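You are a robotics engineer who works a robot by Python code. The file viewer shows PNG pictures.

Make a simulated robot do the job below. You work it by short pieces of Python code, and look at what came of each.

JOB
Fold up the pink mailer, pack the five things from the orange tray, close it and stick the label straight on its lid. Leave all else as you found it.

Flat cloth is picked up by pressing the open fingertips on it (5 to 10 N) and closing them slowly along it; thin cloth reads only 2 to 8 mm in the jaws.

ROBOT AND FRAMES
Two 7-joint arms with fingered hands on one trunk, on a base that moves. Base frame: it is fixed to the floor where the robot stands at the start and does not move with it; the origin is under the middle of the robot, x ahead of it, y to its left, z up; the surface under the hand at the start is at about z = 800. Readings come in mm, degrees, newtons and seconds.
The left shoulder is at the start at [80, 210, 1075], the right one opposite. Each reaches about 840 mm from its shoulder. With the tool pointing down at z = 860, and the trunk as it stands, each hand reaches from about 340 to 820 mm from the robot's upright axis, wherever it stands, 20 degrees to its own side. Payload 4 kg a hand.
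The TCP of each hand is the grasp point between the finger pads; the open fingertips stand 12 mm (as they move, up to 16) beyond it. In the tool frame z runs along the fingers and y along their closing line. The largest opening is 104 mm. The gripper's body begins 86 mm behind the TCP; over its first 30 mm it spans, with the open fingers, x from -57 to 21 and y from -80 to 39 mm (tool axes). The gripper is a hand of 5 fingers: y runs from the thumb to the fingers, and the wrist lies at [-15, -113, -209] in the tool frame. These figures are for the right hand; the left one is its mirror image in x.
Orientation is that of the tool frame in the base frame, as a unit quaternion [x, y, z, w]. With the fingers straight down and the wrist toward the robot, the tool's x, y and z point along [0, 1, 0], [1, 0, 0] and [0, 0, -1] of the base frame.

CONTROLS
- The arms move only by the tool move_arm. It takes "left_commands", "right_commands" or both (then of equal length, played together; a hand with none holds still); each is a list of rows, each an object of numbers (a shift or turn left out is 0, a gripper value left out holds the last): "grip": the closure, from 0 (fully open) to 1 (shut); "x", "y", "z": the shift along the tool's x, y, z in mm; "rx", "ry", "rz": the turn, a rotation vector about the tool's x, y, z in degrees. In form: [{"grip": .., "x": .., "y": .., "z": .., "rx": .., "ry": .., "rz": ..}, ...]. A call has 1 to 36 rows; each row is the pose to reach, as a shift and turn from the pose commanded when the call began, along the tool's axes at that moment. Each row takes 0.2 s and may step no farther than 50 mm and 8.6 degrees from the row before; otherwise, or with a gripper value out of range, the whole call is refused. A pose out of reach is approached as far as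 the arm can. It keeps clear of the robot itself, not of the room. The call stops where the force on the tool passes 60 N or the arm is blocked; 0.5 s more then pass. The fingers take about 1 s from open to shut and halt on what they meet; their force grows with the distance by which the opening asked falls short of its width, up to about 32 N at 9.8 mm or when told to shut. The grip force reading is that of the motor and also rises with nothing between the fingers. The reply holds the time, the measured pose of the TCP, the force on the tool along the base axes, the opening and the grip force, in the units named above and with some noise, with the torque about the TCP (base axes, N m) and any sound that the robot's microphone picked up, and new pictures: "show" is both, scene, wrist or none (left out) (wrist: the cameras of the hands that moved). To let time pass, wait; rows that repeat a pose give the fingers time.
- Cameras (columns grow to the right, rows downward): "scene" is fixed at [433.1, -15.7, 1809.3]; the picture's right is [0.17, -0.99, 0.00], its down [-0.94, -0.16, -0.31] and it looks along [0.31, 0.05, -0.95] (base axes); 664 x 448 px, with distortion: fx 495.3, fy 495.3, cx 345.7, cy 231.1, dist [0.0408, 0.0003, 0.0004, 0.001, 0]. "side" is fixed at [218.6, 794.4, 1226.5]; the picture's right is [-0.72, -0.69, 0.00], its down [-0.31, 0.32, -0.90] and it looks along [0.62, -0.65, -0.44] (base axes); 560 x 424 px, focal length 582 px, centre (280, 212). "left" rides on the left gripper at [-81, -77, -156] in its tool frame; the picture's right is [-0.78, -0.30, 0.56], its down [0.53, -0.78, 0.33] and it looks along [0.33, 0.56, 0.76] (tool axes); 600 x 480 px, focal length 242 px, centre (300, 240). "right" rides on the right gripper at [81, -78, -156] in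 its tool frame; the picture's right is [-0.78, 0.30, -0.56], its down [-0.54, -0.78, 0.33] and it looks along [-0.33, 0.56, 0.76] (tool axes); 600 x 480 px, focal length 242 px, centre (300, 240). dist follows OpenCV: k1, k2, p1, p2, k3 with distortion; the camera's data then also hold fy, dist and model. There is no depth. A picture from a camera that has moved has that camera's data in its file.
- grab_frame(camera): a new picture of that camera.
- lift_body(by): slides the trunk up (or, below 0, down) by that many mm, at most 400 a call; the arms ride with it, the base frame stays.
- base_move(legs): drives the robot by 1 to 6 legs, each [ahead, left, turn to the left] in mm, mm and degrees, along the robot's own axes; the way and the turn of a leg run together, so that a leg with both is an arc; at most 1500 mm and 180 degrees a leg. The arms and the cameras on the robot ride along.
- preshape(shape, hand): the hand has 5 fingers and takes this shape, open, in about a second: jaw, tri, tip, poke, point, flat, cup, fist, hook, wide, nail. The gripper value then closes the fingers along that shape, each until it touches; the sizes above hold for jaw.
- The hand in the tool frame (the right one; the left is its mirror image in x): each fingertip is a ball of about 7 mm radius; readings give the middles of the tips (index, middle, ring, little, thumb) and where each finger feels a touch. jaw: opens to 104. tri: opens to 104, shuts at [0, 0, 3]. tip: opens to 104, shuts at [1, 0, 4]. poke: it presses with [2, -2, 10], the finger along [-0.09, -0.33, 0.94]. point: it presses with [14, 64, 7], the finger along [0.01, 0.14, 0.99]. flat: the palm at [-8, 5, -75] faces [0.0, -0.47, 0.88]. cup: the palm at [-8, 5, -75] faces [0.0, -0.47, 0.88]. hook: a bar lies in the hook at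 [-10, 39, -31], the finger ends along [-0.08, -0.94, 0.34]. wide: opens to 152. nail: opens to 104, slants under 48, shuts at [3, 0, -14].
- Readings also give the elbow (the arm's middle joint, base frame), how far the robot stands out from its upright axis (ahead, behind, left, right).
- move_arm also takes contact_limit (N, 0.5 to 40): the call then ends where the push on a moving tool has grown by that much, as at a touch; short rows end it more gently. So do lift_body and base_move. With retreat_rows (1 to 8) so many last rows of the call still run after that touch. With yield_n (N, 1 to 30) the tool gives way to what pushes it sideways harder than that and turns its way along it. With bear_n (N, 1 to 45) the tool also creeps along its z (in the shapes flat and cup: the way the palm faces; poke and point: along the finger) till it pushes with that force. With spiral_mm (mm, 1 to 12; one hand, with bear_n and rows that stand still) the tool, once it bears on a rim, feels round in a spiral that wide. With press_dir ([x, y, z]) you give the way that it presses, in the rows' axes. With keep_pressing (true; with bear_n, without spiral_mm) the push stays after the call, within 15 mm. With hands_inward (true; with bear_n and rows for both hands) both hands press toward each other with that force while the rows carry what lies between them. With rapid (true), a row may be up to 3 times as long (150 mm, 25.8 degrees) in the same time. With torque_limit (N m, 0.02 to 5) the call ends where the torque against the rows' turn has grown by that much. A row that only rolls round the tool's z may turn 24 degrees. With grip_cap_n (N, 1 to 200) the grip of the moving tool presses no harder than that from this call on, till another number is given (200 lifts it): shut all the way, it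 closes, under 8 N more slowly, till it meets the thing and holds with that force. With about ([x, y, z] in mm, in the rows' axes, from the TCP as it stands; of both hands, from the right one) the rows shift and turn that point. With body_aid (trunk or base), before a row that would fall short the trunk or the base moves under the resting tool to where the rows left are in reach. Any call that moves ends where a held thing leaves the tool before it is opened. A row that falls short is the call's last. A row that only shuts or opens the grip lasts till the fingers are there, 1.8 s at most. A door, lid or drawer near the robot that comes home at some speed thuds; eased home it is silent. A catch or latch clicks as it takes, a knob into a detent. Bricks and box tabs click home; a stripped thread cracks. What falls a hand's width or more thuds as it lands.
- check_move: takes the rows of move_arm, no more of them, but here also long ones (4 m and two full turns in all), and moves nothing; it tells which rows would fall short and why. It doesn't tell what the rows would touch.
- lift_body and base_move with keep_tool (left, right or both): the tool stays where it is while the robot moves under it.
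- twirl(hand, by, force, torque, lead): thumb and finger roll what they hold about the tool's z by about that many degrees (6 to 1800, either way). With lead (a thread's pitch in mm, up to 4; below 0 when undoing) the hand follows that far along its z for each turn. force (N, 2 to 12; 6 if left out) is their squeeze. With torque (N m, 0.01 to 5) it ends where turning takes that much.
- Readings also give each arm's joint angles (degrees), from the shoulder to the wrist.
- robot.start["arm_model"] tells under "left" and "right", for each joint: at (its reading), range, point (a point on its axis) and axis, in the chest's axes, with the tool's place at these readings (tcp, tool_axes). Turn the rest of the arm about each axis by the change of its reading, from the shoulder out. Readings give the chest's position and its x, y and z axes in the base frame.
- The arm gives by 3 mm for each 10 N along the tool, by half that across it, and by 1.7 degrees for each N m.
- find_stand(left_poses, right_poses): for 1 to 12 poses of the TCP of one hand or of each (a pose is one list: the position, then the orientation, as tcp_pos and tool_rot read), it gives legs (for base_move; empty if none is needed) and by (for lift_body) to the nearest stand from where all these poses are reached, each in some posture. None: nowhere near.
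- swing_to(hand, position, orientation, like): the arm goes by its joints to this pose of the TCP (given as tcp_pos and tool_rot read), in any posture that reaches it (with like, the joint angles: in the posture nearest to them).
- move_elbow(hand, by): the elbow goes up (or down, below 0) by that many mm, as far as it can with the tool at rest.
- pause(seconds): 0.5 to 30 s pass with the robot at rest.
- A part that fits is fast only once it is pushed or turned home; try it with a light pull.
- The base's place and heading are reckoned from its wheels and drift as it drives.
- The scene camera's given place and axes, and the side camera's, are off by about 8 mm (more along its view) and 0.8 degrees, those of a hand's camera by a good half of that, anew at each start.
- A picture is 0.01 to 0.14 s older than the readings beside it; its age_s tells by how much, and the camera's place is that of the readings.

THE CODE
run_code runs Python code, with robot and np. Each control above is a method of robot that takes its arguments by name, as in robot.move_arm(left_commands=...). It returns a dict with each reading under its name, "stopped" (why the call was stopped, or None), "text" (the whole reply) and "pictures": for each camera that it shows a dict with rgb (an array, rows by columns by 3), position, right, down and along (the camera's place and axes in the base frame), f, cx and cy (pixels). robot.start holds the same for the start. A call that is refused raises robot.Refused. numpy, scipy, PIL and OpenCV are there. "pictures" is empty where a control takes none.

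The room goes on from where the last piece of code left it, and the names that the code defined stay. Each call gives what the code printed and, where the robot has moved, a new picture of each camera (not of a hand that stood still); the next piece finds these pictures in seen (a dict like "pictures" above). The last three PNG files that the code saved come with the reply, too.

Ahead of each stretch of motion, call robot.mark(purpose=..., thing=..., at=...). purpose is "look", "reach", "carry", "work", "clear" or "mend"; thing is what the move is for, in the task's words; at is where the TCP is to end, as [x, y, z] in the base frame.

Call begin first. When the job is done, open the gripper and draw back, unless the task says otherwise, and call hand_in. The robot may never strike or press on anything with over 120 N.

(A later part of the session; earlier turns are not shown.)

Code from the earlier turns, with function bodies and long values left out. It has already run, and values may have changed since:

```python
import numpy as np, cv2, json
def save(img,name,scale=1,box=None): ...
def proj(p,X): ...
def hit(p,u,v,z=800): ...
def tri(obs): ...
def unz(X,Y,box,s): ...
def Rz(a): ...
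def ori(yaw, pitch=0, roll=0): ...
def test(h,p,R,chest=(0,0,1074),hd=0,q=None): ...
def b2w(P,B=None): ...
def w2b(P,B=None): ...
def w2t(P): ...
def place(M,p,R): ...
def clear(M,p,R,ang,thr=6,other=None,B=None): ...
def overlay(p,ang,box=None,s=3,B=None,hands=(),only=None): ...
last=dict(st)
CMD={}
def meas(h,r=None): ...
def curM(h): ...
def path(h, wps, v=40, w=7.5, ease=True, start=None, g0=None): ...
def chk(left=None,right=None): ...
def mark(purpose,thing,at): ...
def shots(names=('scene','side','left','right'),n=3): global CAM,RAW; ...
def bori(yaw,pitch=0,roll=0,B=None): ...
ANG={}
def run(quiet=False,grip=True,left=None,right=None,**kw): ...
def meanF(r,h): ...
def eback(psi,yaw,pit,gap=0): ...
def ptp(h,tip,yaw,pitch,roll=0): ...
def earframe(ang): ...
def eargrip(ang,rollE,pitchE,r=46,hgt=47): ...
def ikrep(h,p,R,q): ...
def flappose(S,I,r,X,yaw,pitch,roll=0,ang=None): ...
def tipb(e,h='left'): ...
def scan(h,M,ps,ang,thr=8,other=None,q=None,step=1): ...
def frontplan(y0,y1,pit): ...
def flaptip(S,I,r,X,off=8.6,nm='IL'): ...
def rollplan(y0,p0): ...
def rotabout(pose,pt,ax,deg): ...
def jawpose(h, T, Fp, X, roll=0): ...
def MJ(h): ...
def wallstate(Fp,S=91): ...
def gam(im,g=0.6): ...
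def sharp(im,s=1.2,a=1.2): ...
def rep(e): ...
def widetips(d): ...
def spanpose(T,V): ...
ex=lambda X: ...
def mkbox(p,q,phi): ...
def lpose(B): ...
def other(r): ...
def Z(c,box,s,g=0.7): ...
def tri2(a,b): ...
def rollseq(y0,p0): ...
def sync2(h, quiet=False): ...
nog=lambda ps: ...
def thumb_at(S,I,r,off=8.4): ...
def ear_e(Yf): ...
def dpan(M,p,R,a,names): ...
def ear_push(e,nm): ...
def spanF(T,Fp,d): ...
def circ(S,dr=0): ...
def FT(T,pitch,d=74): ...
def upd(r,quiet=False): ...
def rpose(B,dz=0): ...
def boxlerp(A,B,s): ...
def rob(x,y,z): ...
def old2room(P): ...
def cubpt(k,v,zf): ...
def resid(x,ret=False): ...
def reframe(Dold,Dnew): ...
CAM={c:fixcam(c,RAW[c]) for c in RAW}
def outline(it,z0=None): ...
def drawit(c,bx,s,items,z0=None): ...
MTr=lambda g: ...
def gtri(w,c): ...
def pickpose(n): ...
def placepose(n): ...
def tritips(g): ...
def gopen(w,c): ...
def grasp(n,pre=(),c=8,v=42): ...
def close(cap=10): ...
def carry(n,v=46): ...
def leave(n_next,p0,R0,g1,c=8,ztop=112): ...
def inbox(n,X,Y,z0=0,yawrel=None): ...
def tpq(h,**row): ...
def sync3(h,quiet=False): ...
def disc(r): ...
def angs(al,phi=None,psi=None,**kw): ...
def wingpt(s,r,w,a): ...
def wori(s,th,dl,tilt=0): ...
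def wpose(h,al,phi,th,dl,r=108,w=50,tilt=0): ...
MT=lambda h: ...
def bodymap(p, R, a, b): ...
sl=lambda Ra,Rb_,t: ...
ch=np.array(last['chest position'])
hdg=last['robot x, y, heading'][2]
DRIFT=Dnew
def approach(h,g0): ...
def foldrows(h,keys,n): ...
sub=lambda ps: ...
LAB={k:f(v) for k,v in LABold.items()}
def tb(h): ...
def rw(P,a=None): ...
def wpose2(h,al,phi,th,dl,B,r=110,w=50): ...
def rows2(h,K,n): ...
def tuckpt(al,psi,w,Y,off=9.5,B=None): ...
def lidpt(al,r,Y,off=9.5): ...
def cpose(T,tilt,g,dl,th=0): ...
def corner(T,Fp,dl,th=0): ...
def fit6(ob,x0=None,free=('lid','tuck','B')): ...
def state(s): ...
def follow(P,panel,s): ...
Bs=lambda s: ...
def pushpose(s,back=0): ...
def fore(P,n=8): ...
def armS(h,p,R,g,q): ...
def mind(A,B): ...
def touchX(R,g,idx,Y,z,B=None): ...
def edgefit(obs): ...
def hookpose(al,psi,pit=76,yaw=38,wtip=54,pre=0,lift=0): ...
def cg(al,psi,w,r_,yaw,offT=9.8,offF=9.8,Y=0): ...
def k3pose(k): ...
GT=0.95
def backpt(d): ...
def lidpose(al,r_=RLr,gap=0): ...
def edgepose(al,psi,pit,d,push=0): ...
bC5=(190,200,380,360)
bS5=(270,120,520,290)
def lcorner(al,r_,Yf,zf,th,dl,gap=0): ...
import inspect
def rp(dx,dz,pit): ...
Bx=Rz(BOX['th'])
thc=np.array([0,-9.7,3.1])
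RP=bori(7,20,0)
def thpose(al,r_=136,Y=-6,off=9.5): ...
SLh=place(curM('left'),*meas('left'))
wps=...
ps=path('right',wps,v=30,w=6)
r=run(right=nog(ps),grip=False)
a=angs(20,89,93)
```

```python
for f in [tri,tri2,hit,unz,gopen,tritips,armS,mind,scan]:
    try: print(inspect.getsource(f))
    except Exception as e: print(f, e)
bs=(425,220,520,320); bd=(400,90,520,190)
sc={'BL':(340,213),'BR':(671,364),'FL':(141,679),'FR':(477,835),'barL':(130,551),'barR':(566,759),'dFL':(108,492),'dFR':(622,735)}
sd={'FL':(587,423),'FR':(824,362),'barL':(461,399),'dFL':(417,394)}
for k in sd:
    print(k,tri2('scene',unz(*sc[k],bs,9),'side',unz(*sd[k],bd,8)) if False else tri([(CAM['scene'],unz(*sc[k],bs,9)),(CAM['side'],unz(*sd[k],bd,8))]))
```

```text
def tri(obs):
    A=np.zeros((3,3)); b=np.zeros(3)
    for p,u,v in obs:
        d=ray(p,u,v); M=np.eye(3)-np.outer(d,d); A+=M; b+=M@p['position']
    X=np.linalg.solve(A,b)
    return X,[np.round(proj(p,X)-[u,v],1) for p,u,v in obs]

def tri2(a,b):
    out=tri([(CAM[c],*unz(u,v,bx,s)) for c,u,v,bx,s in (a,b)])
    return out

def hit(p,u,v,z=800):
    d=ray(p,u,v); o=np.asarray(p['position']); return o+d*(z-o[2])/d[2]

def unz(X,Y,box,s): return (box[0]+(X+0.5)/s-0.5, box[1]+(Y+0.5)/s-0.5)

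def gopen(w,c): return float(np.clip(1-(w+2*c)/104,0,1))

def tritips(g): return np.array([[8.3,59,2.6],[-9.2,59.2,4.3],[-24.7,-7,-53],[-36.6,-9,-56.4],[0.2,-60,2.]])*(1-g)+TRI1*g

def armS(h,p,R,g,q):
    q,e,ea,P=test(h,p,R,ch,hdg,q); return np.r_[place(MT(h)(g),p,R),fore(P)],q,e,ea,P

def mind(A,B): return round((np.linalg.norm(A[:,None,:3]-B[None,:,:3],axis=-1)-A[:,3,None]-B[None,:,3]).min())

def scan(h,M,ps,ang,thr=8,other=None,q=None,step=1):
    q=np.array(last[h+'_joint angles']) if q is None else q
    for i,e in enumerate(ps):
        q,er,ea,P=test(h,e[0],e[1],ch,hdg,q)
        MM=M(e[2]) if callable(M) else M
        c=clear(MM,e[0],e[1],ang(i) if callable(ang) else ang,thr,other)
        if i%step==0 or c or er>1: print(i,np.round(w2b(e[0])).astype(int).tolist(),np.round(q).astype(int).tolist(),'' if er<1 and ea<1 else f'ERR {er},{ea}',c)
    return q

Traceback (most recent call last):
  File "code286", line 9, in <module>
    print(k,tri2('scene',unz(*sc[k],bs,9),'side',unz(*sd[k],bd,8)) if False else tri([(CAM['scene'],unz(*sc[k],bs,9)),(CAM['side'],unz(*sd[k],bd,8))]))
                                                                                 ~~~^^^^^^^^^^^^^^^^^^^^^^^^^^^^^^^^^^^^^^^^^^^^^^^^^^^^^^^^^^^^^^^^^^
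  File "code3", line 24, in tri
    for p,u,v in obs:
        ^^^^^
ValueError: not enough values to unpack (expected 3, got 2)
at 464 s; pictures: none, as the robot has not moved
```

```python
for k in sd:
    X,res=tri2(('scene',*sc[k],bs,9),('side',*sd[k],bd,8)); print(k,np.round(X,1),res)
LB={k:hit(CAM['scene'],*unz(*sc[k],bs,9),874.5) for k in sc}
for k in LB: print(k,np.round(LB[k],1))
u=(LB['BL']+LB['BR']-LB['FL']-LB['FR'])/2; v=(LB['FL']+LB['BL']-LB['FR']-LB['BR'])/2
print(np.linalg.norm(u),np.linalg.norm(v),np.degrees(np.arctan2(u[1],u[0])),np.degrees(np.arctan2(v[1],v[0]))-90)
LTH=(np.degrees(np.arctan2(u[1],u[0]))*2+np.degrees(np.arctan2(v[1],v[0]))-90)/3
LF=(LB['FL']+LB['FR'])/2; RLab=Rz(LTH)
for k in LB: print(k,np.round(RLab.T@(LB[k]-LF),1))
q0=np.array(last['right_joint angles']); print(q0); print([j['range'] for j in robot.start['arm_model']['right']['joints']] if 'joints' in robot.start['arm_model']['right'] else robot.start['arm_model']['right'].keys())
for pit in (50,60,70):
    for yw in (0,15):
        q,e,ea,P=test('right',LF+RLab@[10,0,0],ori(LTH+yw,pit),ch,hdg,q0); print('pick',pit,yw,np.round(q),e,ea,np.round(P[3]))
        q,e,ea,P=test('right',b2w([-43,-19,100]),bori(yw,pit),ch,hdg,q0); print('place',pit,yw,np.round(q),e,ea,np.round(P[3]))
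```

```text
FL [ 654.6 -158.7  873.2] [array([-0.2, -0.7]), array([0.7, 0.2])]
FR [ 634.6 -232.4  874.8] [array([-0.1, -0.5]), array([0.5, 0.2])]
barL [ 682.2 -152.6  873.2] [array([-0.2, -0.8]), array([0.8, 0.3])]
dFL [ 692.3 -146.8  873.9] [array([0. , 0.2]), array([-0.3, -0.1])]
BL [ 765.6 -188.3  874.5]
BR [ 745.  -263.2  874.5]
FL [ 653.1 -158.9  874.5]
FR [ 633.8 -232.8  874.5]
barL [ 680.5 -152.9  874.5]
barR [ 653.6 -249.5  874.5]
dFL [ 692.6 -146.5  874.5]
dFR [ 661.  -260.6  874.5]
115.77078542276372 76.98333027333715 -14.972178272856528 -15.049471207262442
BL [116.1  38.9   0. ]
BR [115.5 -38.8   0. ]
FL [-0.2 38.2  0. ]
FR [  0.2 -38.2   0. ]
barL [24.7 51.1  0. ]
barR [ 23.7 -49.2   0. ]
dFL [34.7 60.4  0. ]
dFR [ 33.8 -58.    0. ]
[ -9.3  41.4 -21.   92.8  -6.5 -78.3  22. ]
dict_keys(['at', 'range', 'point', 'axis', 'slides', 'tcp', 'tool_axes'])
pick 50 0 [ 40.  41. -45.  61.  62.  -7. -35.] 0.0 0.0 [138. -65. 890.]
place 50 0 [-10.  15. -25.  95. -53. -41.  55.] 0.0 0.0 [109.  85. 831.]
pick 50 15 [ 30.  43. -14.  50.  92. -36. -83.] 0.0 0.0 [176. -41. 892.]
place 50 15 [  1.  13. -24.  98. -15. -24.  19.] 0.0 0.0 [ 92.  78. 828.]
pick 60 0 [ 47.  46. -66.  56.  47.  15.  -5.] 0.0 0.0 [126. -94. 909.]
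place 60 0 [-11.  12. -24.  91. -80. -33.  79.] 0.0 0.0 [ 90.  88. 827.]
pick 60 15 [  24.   41.    0.   44.  106.  -42. -105.] 0.0 0.0 [187. -18. 886.]
place 60 15 [-10.   8. -12.  94. -42.  -7.  42.] 0.0 0.0 [ 72.  94. 825.]
pick 70 0 [ 41.  42. -58.  47.  30.  31.   6.] 0.0 0.0 [137. -72. 896.]
place 70 0 [  -4.   11.  -31.   84. -108.  -36.  108.] 0.0 0.0 [ 85.  82. 827.]
pick 70 15 [  18.   43.   17.   33.  112.  -54. -123.] 0.0 0.0 [209.  -4. 894.]
place 70 15 [-67.  11.  55.  87. -28.  14.  20.] 0.0 0.0 [ 65. 147. 828.]
at 464 s; pictures: none, as the robot has not moved
```

```python
LF[2]=874.3
PK=62; RK=ori(LTH,PK)
pre=LF+RLab@[-32,0,6]
sync3('left'); sync3('right')
pl,Rl=CMD['left']
Lw=[(pl+[0,0,20],Rl,GT,7),(pl+Bx@np.array([0,10,45]),Rl,GT,20),(pl+Bx@np.array([0,65,68]),Rl,GT,30)]
Rw=[(b2w([-30,-90,150]),ori(LTH+5,32),0.9,40),(b2w([10,-230,135]),ori(LTH+2,50),0.78,40),(pre,RK,0.68,30)]
psL=path('left',Lw); psR=path('right',Rw,w=6)
print(len(psL),len(psR))
a=angs(-1,89,88)
q=scan('right',MTr,psR,a,thr=25,step=2)
chk(left=psL,right=psR)
for p,R,g in psR[-3:]:
    S,q,e,ea,P=armS('right',p,R,g,q); Q=w2t(S[:,:3]); d=np.linalg.norm(np.maximum(0,np.c_[-Q[:,0],-Q[:,1],Q[:,2]]),axis=1)-S[:,3]; print(round(d.min()),np.round(Q[d.argmin()]))
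S,q,e,ea,P=armS('right',LF+RLab@[11,0,0],RK,0.68,q); Q=w2t(S[:,:3]); d=np.linalg.norm(np.maximum(0,np.c_[-Q[:,0],-Q[:,1],Q[:,2]]),axis=1)-S[:,3]; print(round(d.min()),np.round(Q[d.argmin()]),np.round(q),np.round(P))
print(robot.start['arm_model']['right']['range'])
```

```text
left cmd-meas [ -1.3  -0.  -13.7] deg 0.5 cmd-record [-0.  -0.1 -0.1] 0.0
right cmd-meas [-0.2  1.2  1.3] deg 0.34 cmd-record [ 0.   0.1 -0. ] 0.0
8 11
0 [-35, -24, 140] [-8, 39, -20, 95, -7, -76, 20]  
2 [-27, -101, 149] [2, 29, -17, 103, -4, -62, 12]  
4 [-6, -175, 141] [12, 23, -14, 101, 6, -43, 0]  
6 [16, -242, 127] [24, 21, -17, 92, 27, -25, -19]  
8 [39, -288, 99] [43, 26, -39, 79, 68, -8, -51]  
10 [56, -323, 78] [14, 26, 8, 67, 103, -24, -105]  
check: every row is in reach
left fingertips at the last pose, as now bent (base frame): [[712.0, 179.0, 946.0], [730.0, 182.0, 946.0], [738.0, 224.0, 994.0], [748.0, 229.0, 999.0], [716.0, 199.0, 940.0]]
right fingertips at the last pose, as now bent (base frame): [[623.0, -181.0, 887.0], [618.0, -199.0, 887.0], [556.0, -198.0, 900.0], [546.0, -208.0, 902.0], [611.0, -187.0, 870.0]]
73 [150. 648.  81.]
57 [158. 673.  65.]
46 [-25. 668.  84.]
28 [-24. 668.  72.] [   2.   36.   31.   54.   97.  -31. -113.] [[  47.  100. 1195.]
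 [  47.  100. 1125.]
 [  98.   84. 1052.]
 [ 205.   59.  873.]
 [ 272.  -12.  885.]
 [ 420. -152.  872.]
 [ 487. -169.  883.]]
[[-107.0, 107.0], [-66.0, 124.0], [-147.0, 147.0], [2.0, 147.0], [-164.0, 164.0], [-115.0, 115.0], [-172.0, 172.0]]
at 464 s; pictures: scene, side
```

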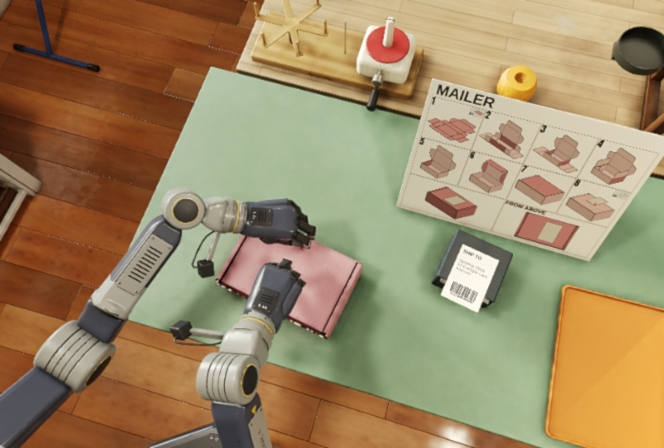

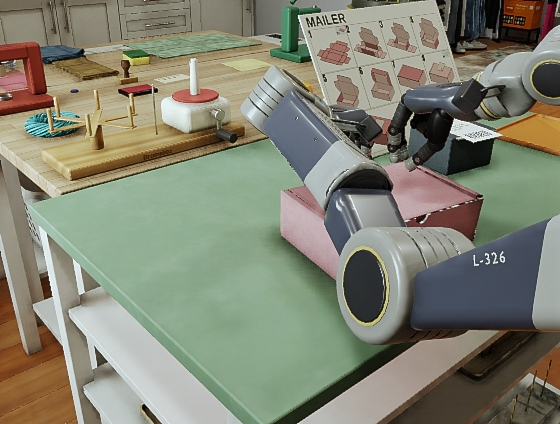

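```python
mark('reach','label',pre)
r=run(left=[(p,R,None) for p,R,g in psL],right=psR); print(other(r))
shots()
a=angs(0,89,88)
save(overlay(CAM['side'],a,(270,90,530,290),4,only=['lid','F','base']),'a.png')
save(Z('right',(200,170,400,340),5,0.7),'b.png')
save(overlay(CAM['scene'],a,(200,200,530,380),3.5,only=['lid','F','base']),'c.png')
```

```text
t 467.1 stopped: None
  left box [ 58.4  69.8 143.2] w [718.7, 190.6, 945.7] F [0.6, 0.1, -0.8] gap 6.2 gf 0.0 elb [430.6, 466.0, 986.0]
  right box [  56.1 -325.1   75.6] w [612.4, -189.7, 878.1] F [0.5, -0.3, 0.4] gap 31.4 gf 0.0 elb [78.4, -114.9, 914.8]
  > left joints allow a turn about the tool's z of: [20.0, -150.0]
  > right joints allow a turn about the tool's z of: [330.0, -150.0]
[]
None
at 467 s; pictures: scene, right, left, side, a.png, b.png, c.png
```

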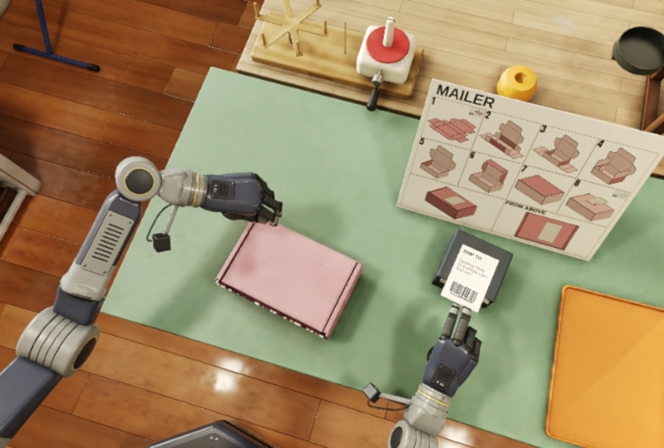

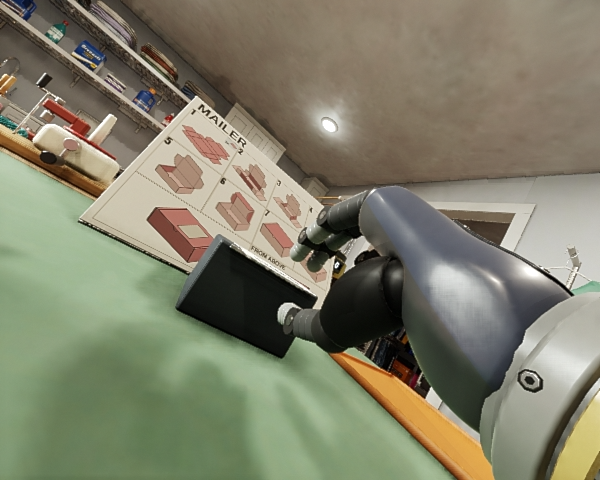

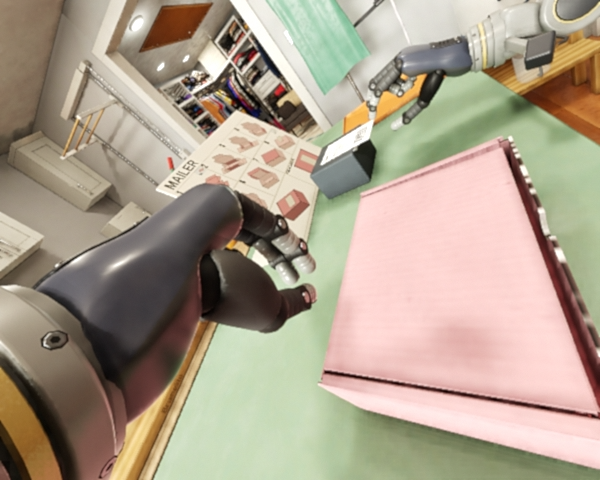

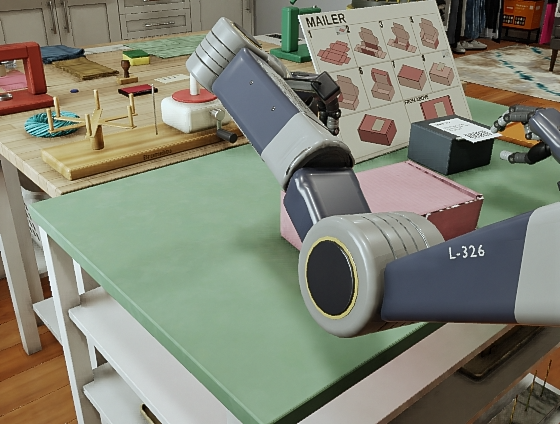

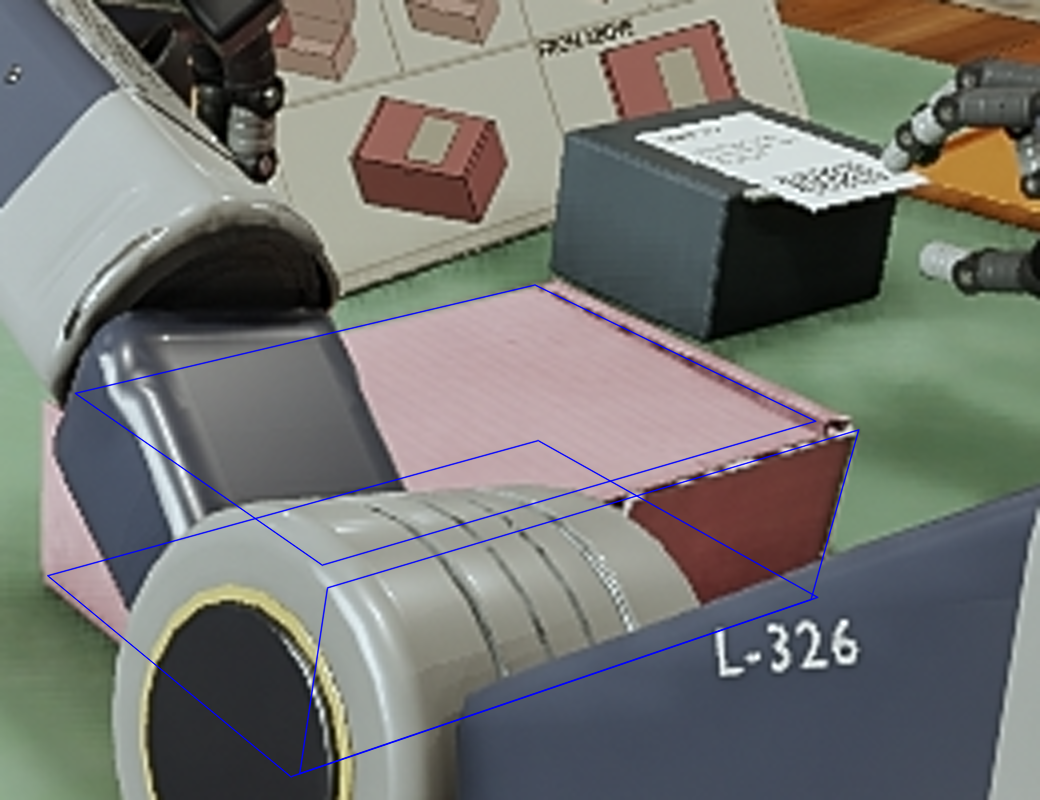

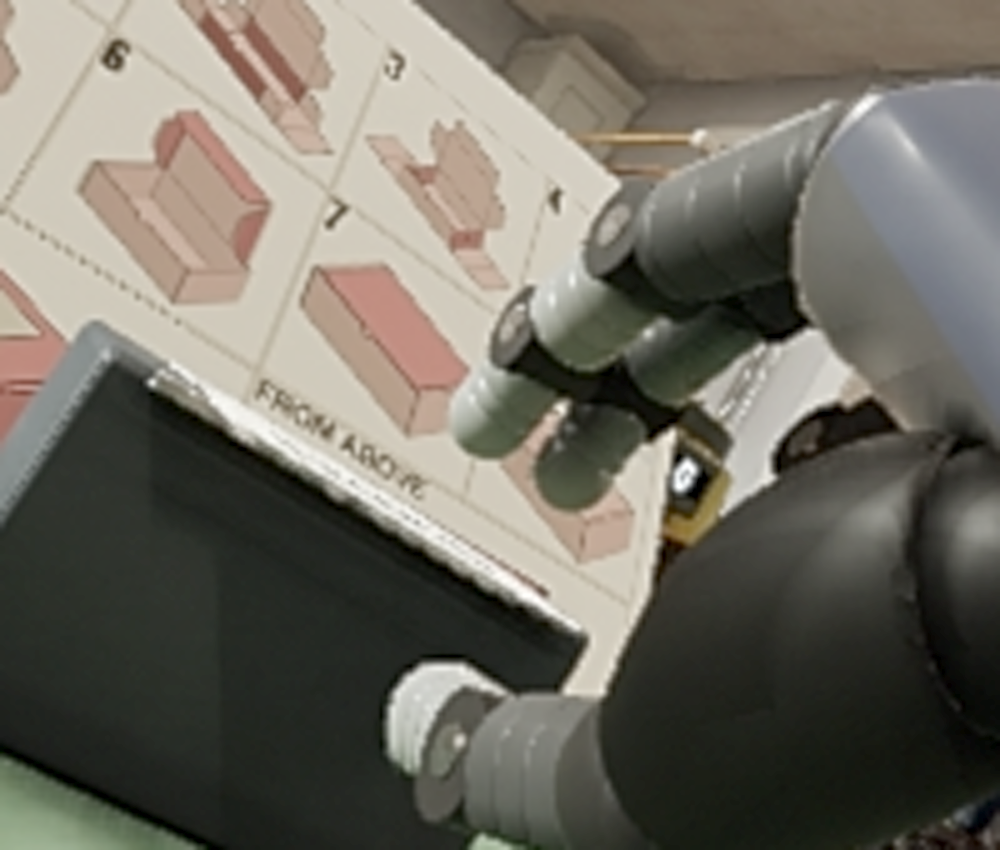

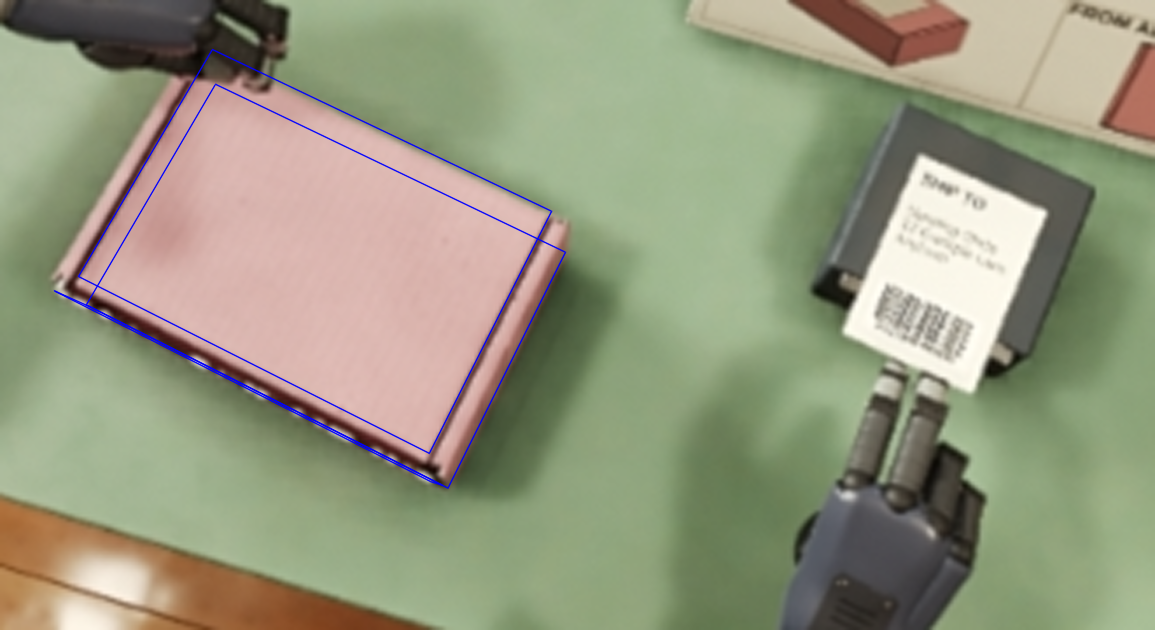

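```python
p,R=meas('right'); T=np.array(last['right_fingertips'])@R.T+p
print(np.round((T-LF)@RLab,1)[[0,1,4]], last['right_joint angles'], 'cmd-meas',np.round(CMD['right'][0]-p,1))
labc=np.array([LF+RLab@[x,y,0] for x,y in ((0,38.5),(0,-38.5),(115.8,-38.5),(115.8,38.5))])
bar=np.array([LF+RLab@[24.3,y,-1] for y in (51,-49)])
def ov2(c,box,s,polys,balls,g=0.7):
    im=np.ascontiguousarray(Z(c,box,s,g)); P=CAM[c]; f=lambda W:((proj(P,W)-box[:2]+0.5)*s-0.5)
    for W in polys: cv2.polylines(im,[np.round(f(np.array(W))*8).astype(np.int32)],True,(255,0,0),1,cv2.LINE_AA,3)
    for b in balls:
        z=(b-P['position'])@P['along']; cv2.circle(im,tuple(np.round(f(b)).astype(int).tolist()),int(7*P['f']/z*s),(0,255,0),1)
    return im
save(ov2('scene',(430,260,500,340),10,[labc,bar],T[[0,1]]),'a.png')
save(ov2('side',(430,100,550,180),8,[labc,bar],T[[0,1,4]]),'b.png')
save(np.vstack([ov2('right',(210,220,350,330),7,[labc,bar],T[[0,1,4]]),ov2('left',(300,80,440,170),7,[labc,bar],T[[0,1,4]],1.2)]),'c.png')
```

```text
[[-16.9   6.8  22.5]
 [-16.8 -10.9  22.9]
 [-40.9  -2.1 -19.9]] [59.6, 47.1, -82.8, 67.4, 68.2, 20.7, -20.6] cmd-meas [0.1 2.1 2.2]
at 467 s; pictures: a.png, b.png, c.png
```

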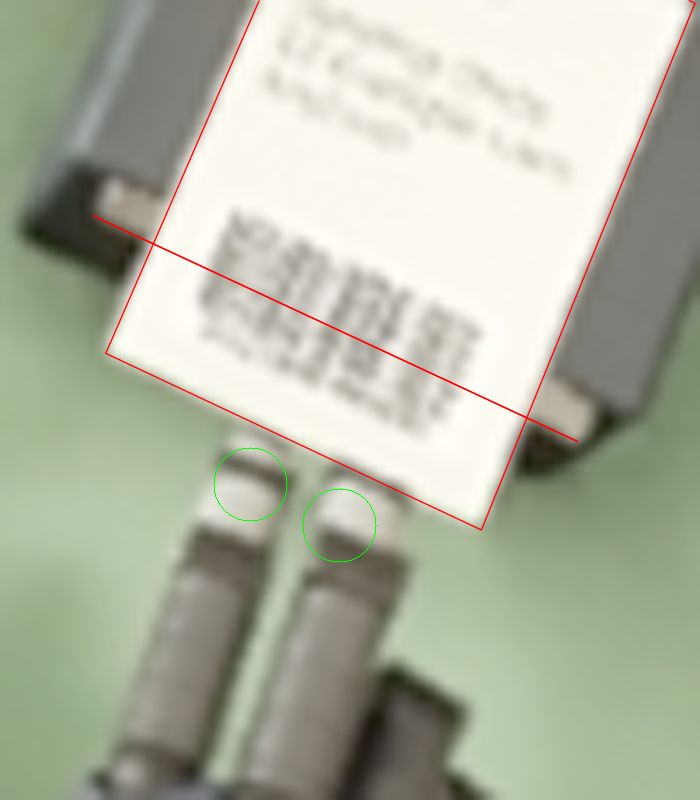

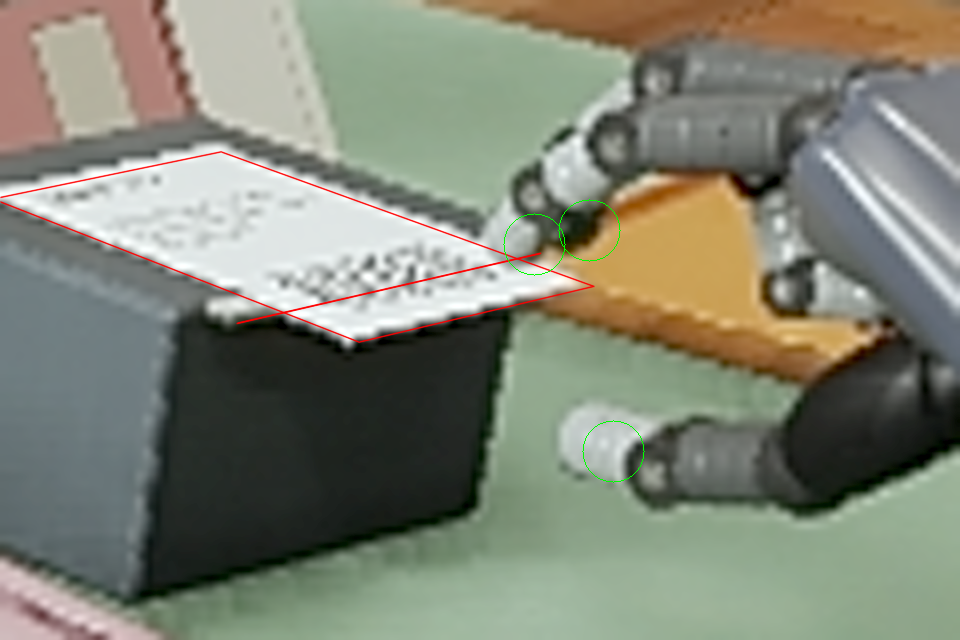

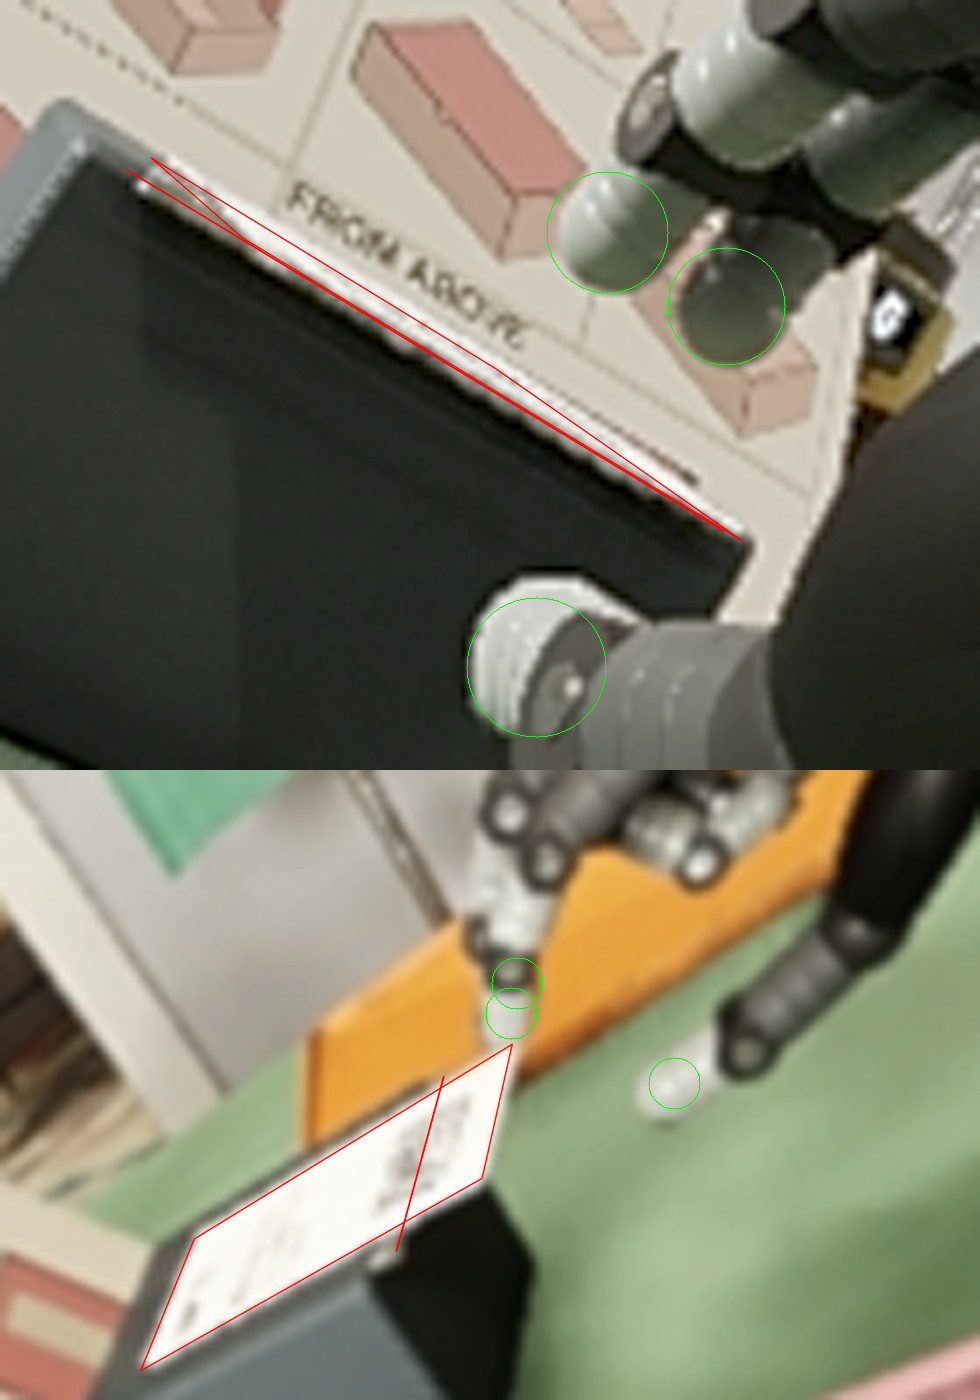

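```python
LFp=LF+RLab@[-4,1,-0.5]
pk=LFp+RLab@[11,0,1.8]
ps=path('right',[(pk+RLab@[-10,0,0.5],RK,0.74,16),(pk,RK,0.8,8)])
mark('reach','label',pk)
r=run(right=ps,contact_limit=3); print(other(r))
p,R=meas('right'); T=np.array(last['right_fingertips'])@R.T+p
print(np.round((T-LFp)@RLab,1)[[0,1,4]], last['right_joint angles'], 'cmd-meas',np.round(CMD['right'][0]-p,1))
shots()
save(ov2('scene',(430,260,500,340),10,[labc,bar],T[[0,1]]),'a.png')
save(ov2('side',(430,100,550,180),8,[labc,bar],T[[0,1,4]]),'b.png')
save(np.vstack([ov2('right',(210,220,350,330),7,[labc+LFp-LF,bar+LFp-LF],T[[0,1,4]]),ov2('left',(300,80,440,170),7,[labc,bar],T[[0,1,4]],1.2)]),'c.png')
```

```text
t 469.8 stopped: None
  left box [ 58.6  69.8 143.2] w [718.9, 190.5, 945.7] F [-0.3, 0.2, -0.4] gap 6.2 gf 0.1 elb [429.2, 469.0, 984.0]
  right box [  94.4 -322.4   73.3] w [650.0, -197.2, 875.8] F [0.6, 0.8, -0.2] gap 22.5 gf 0.1 elb [120.7, -122.2, 937.2]
  > right joints allow a turn about the tool's z of: [330.0, -290.0]
[]
None
[[ 22.1   8.5  15.2]
 [ 22.1  -9.2  15.7]
 [  5.   -0.8 -14.5]] [50.3, 51.8, -81.6, 56.7, 69.3, 24.3, -15.7] cmd-meas [ 0.5  0.5 -0.2]
at 470 s; pictures: scene, right, side, a.png, b.png, c.png
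```

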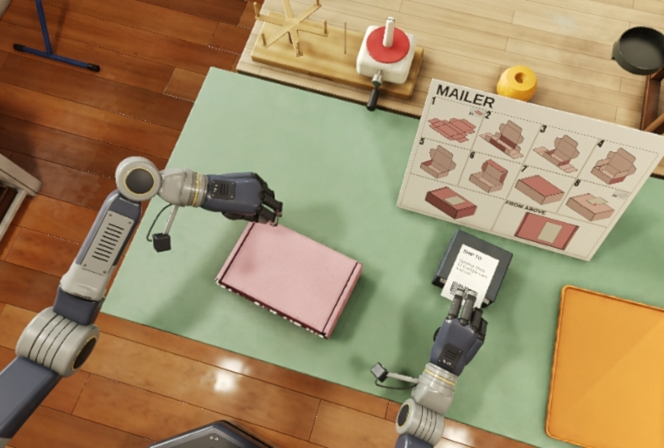

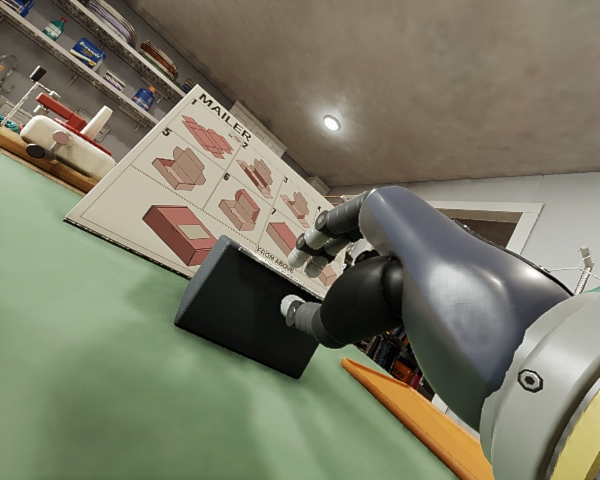

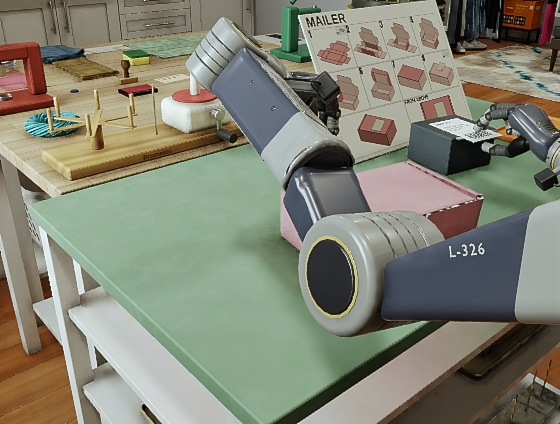

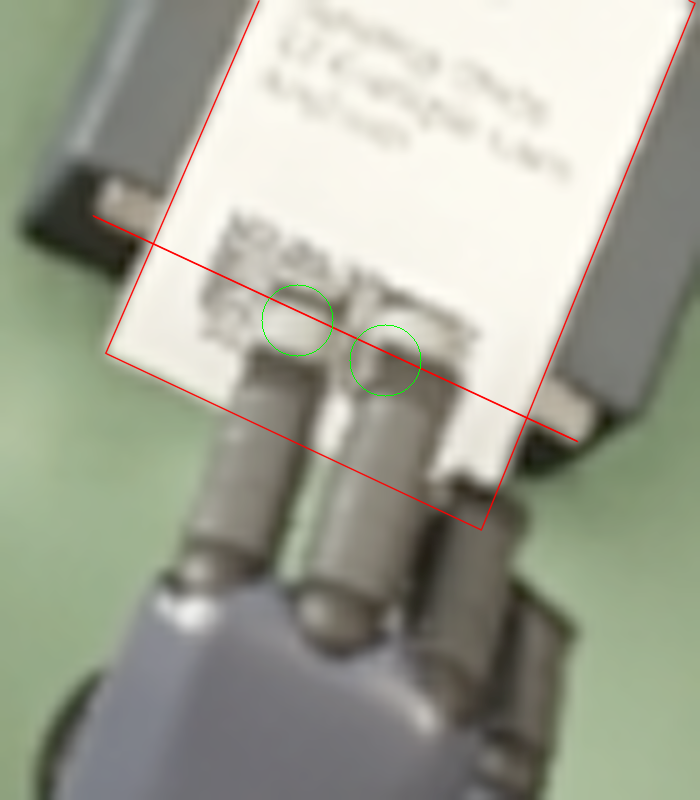

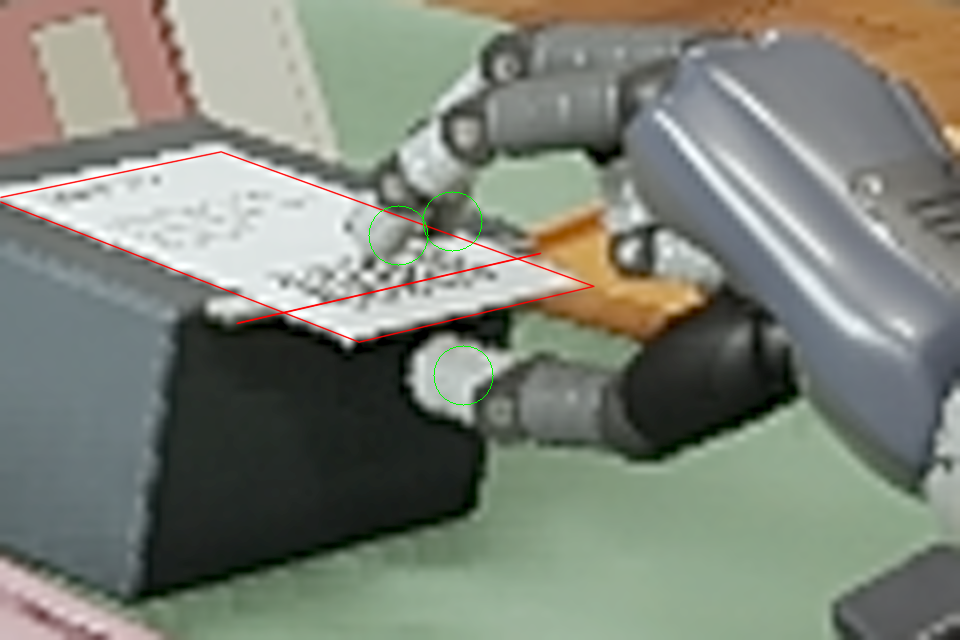

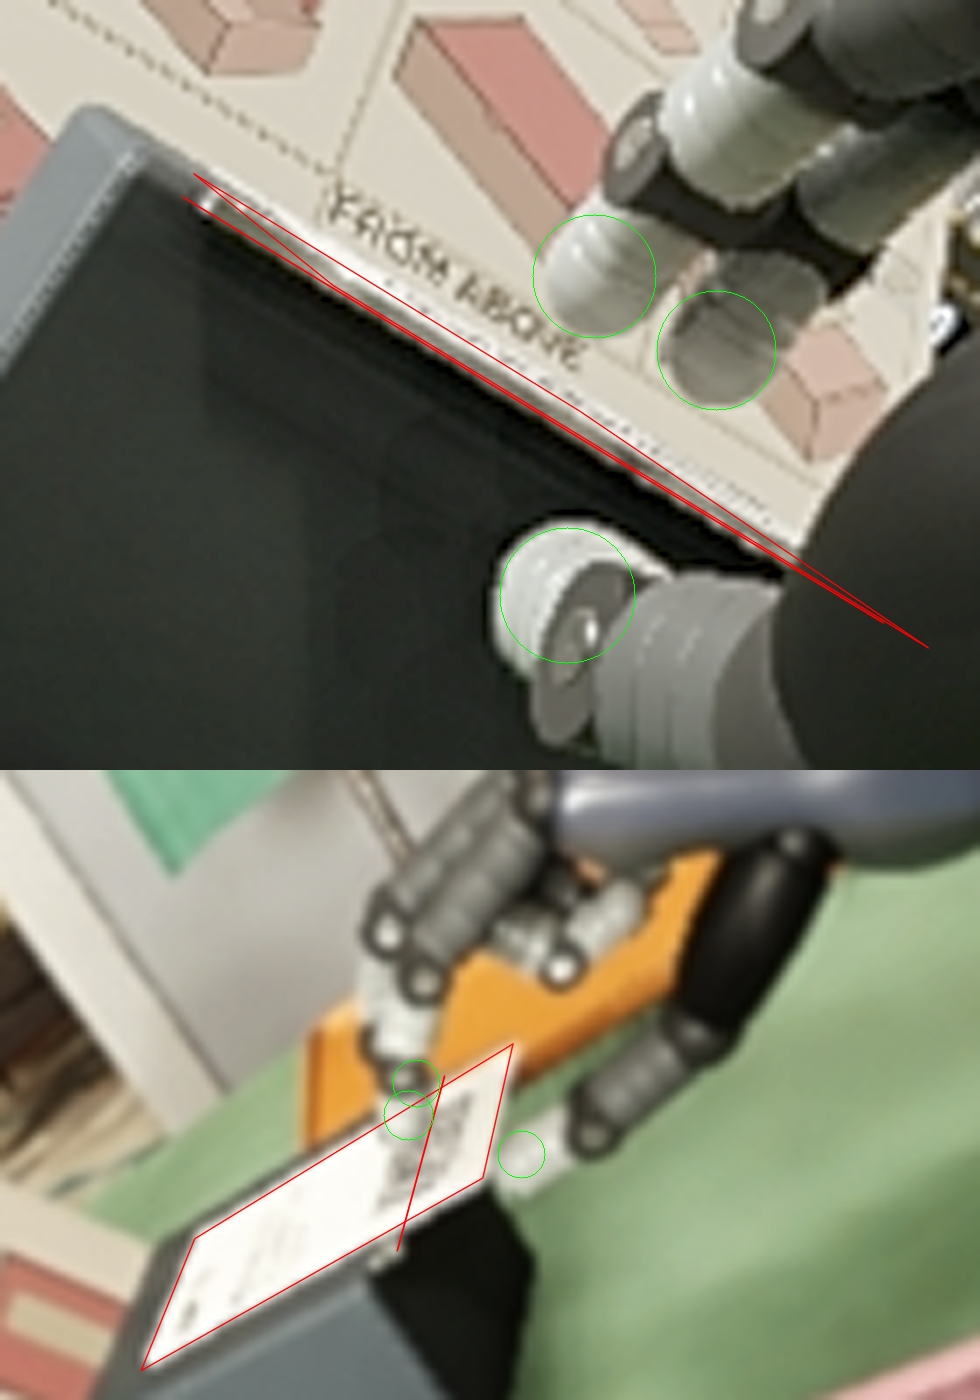

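```python
pk2=pk+RLab@[1.5,0,0]
mark('reach','label',pk2)
r=run(right=[(pk2,RK,0.86),(pk2,RK,1.0)],grip_cap_n=7); print(other(r))
p,R=meas('right'); T=np.array(last['right_fingertips'])@R.T+p
print(np.round((T-LFp)@RLab,1)[[0,1,4]], last['right_fingertips'], r.get('right_touch'))
shots()
save(ov2('scene',(430,230,510,340),8,[labc,bar],T[[0,1]]),'a.png')
save(ov2('side',(420,100,540,180),8,[labc],[]),'b.png')
save(np.vstack([ov2('right',(210,220,350,330),7,[labc+LFp-LF],[]),ov2('left',(300,80,440,170),7,[labc],[],1.2)]),'c.png')
```

```text
t 471.5 stopped: None
  left box [ 58.6  69.8 143.1] w [718.9, 190.5, 945.6] F [0.5, 0.7, 0.4] gap 6.2 gf 0.2 elb [429.2, 469.0, 984.0]
  right box [  96.1 -320.8   75.7] w [652.1, -196.1, 878.2] F [1.3, -2.0, 3.6] gap 1.8 gf 6.8 elb [121.4, -120.6, 939.6]
  > right_touch: [[8.8, 1.7, 6.8], [-5.4, 4.2, 10.1], -, -, [0.2, -4.9, -7.1]]
  > right joints allow a turn about the tool's z of: [330.0, -290.0]
[]
None
[[18.6  9.9  9. ]
 [19.6 -7.2  9.1]
 [10.7  1.1 -4.9]] [[8.9, 6.9, 3.3], [-8.2, 7.5, 4.1], [-24.6, -6.8, -56.0], [-35.7, -8.4, -61.8], [0.1, -9.0, 2.8]] [[8.8, 1.7, 6.8], [-5.4, 4.2, 10.1], None, None, [0.2, -4.9, -7.1]]
at 471 s; pictures: scene, right, side, a.png, b.png, c.png
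```

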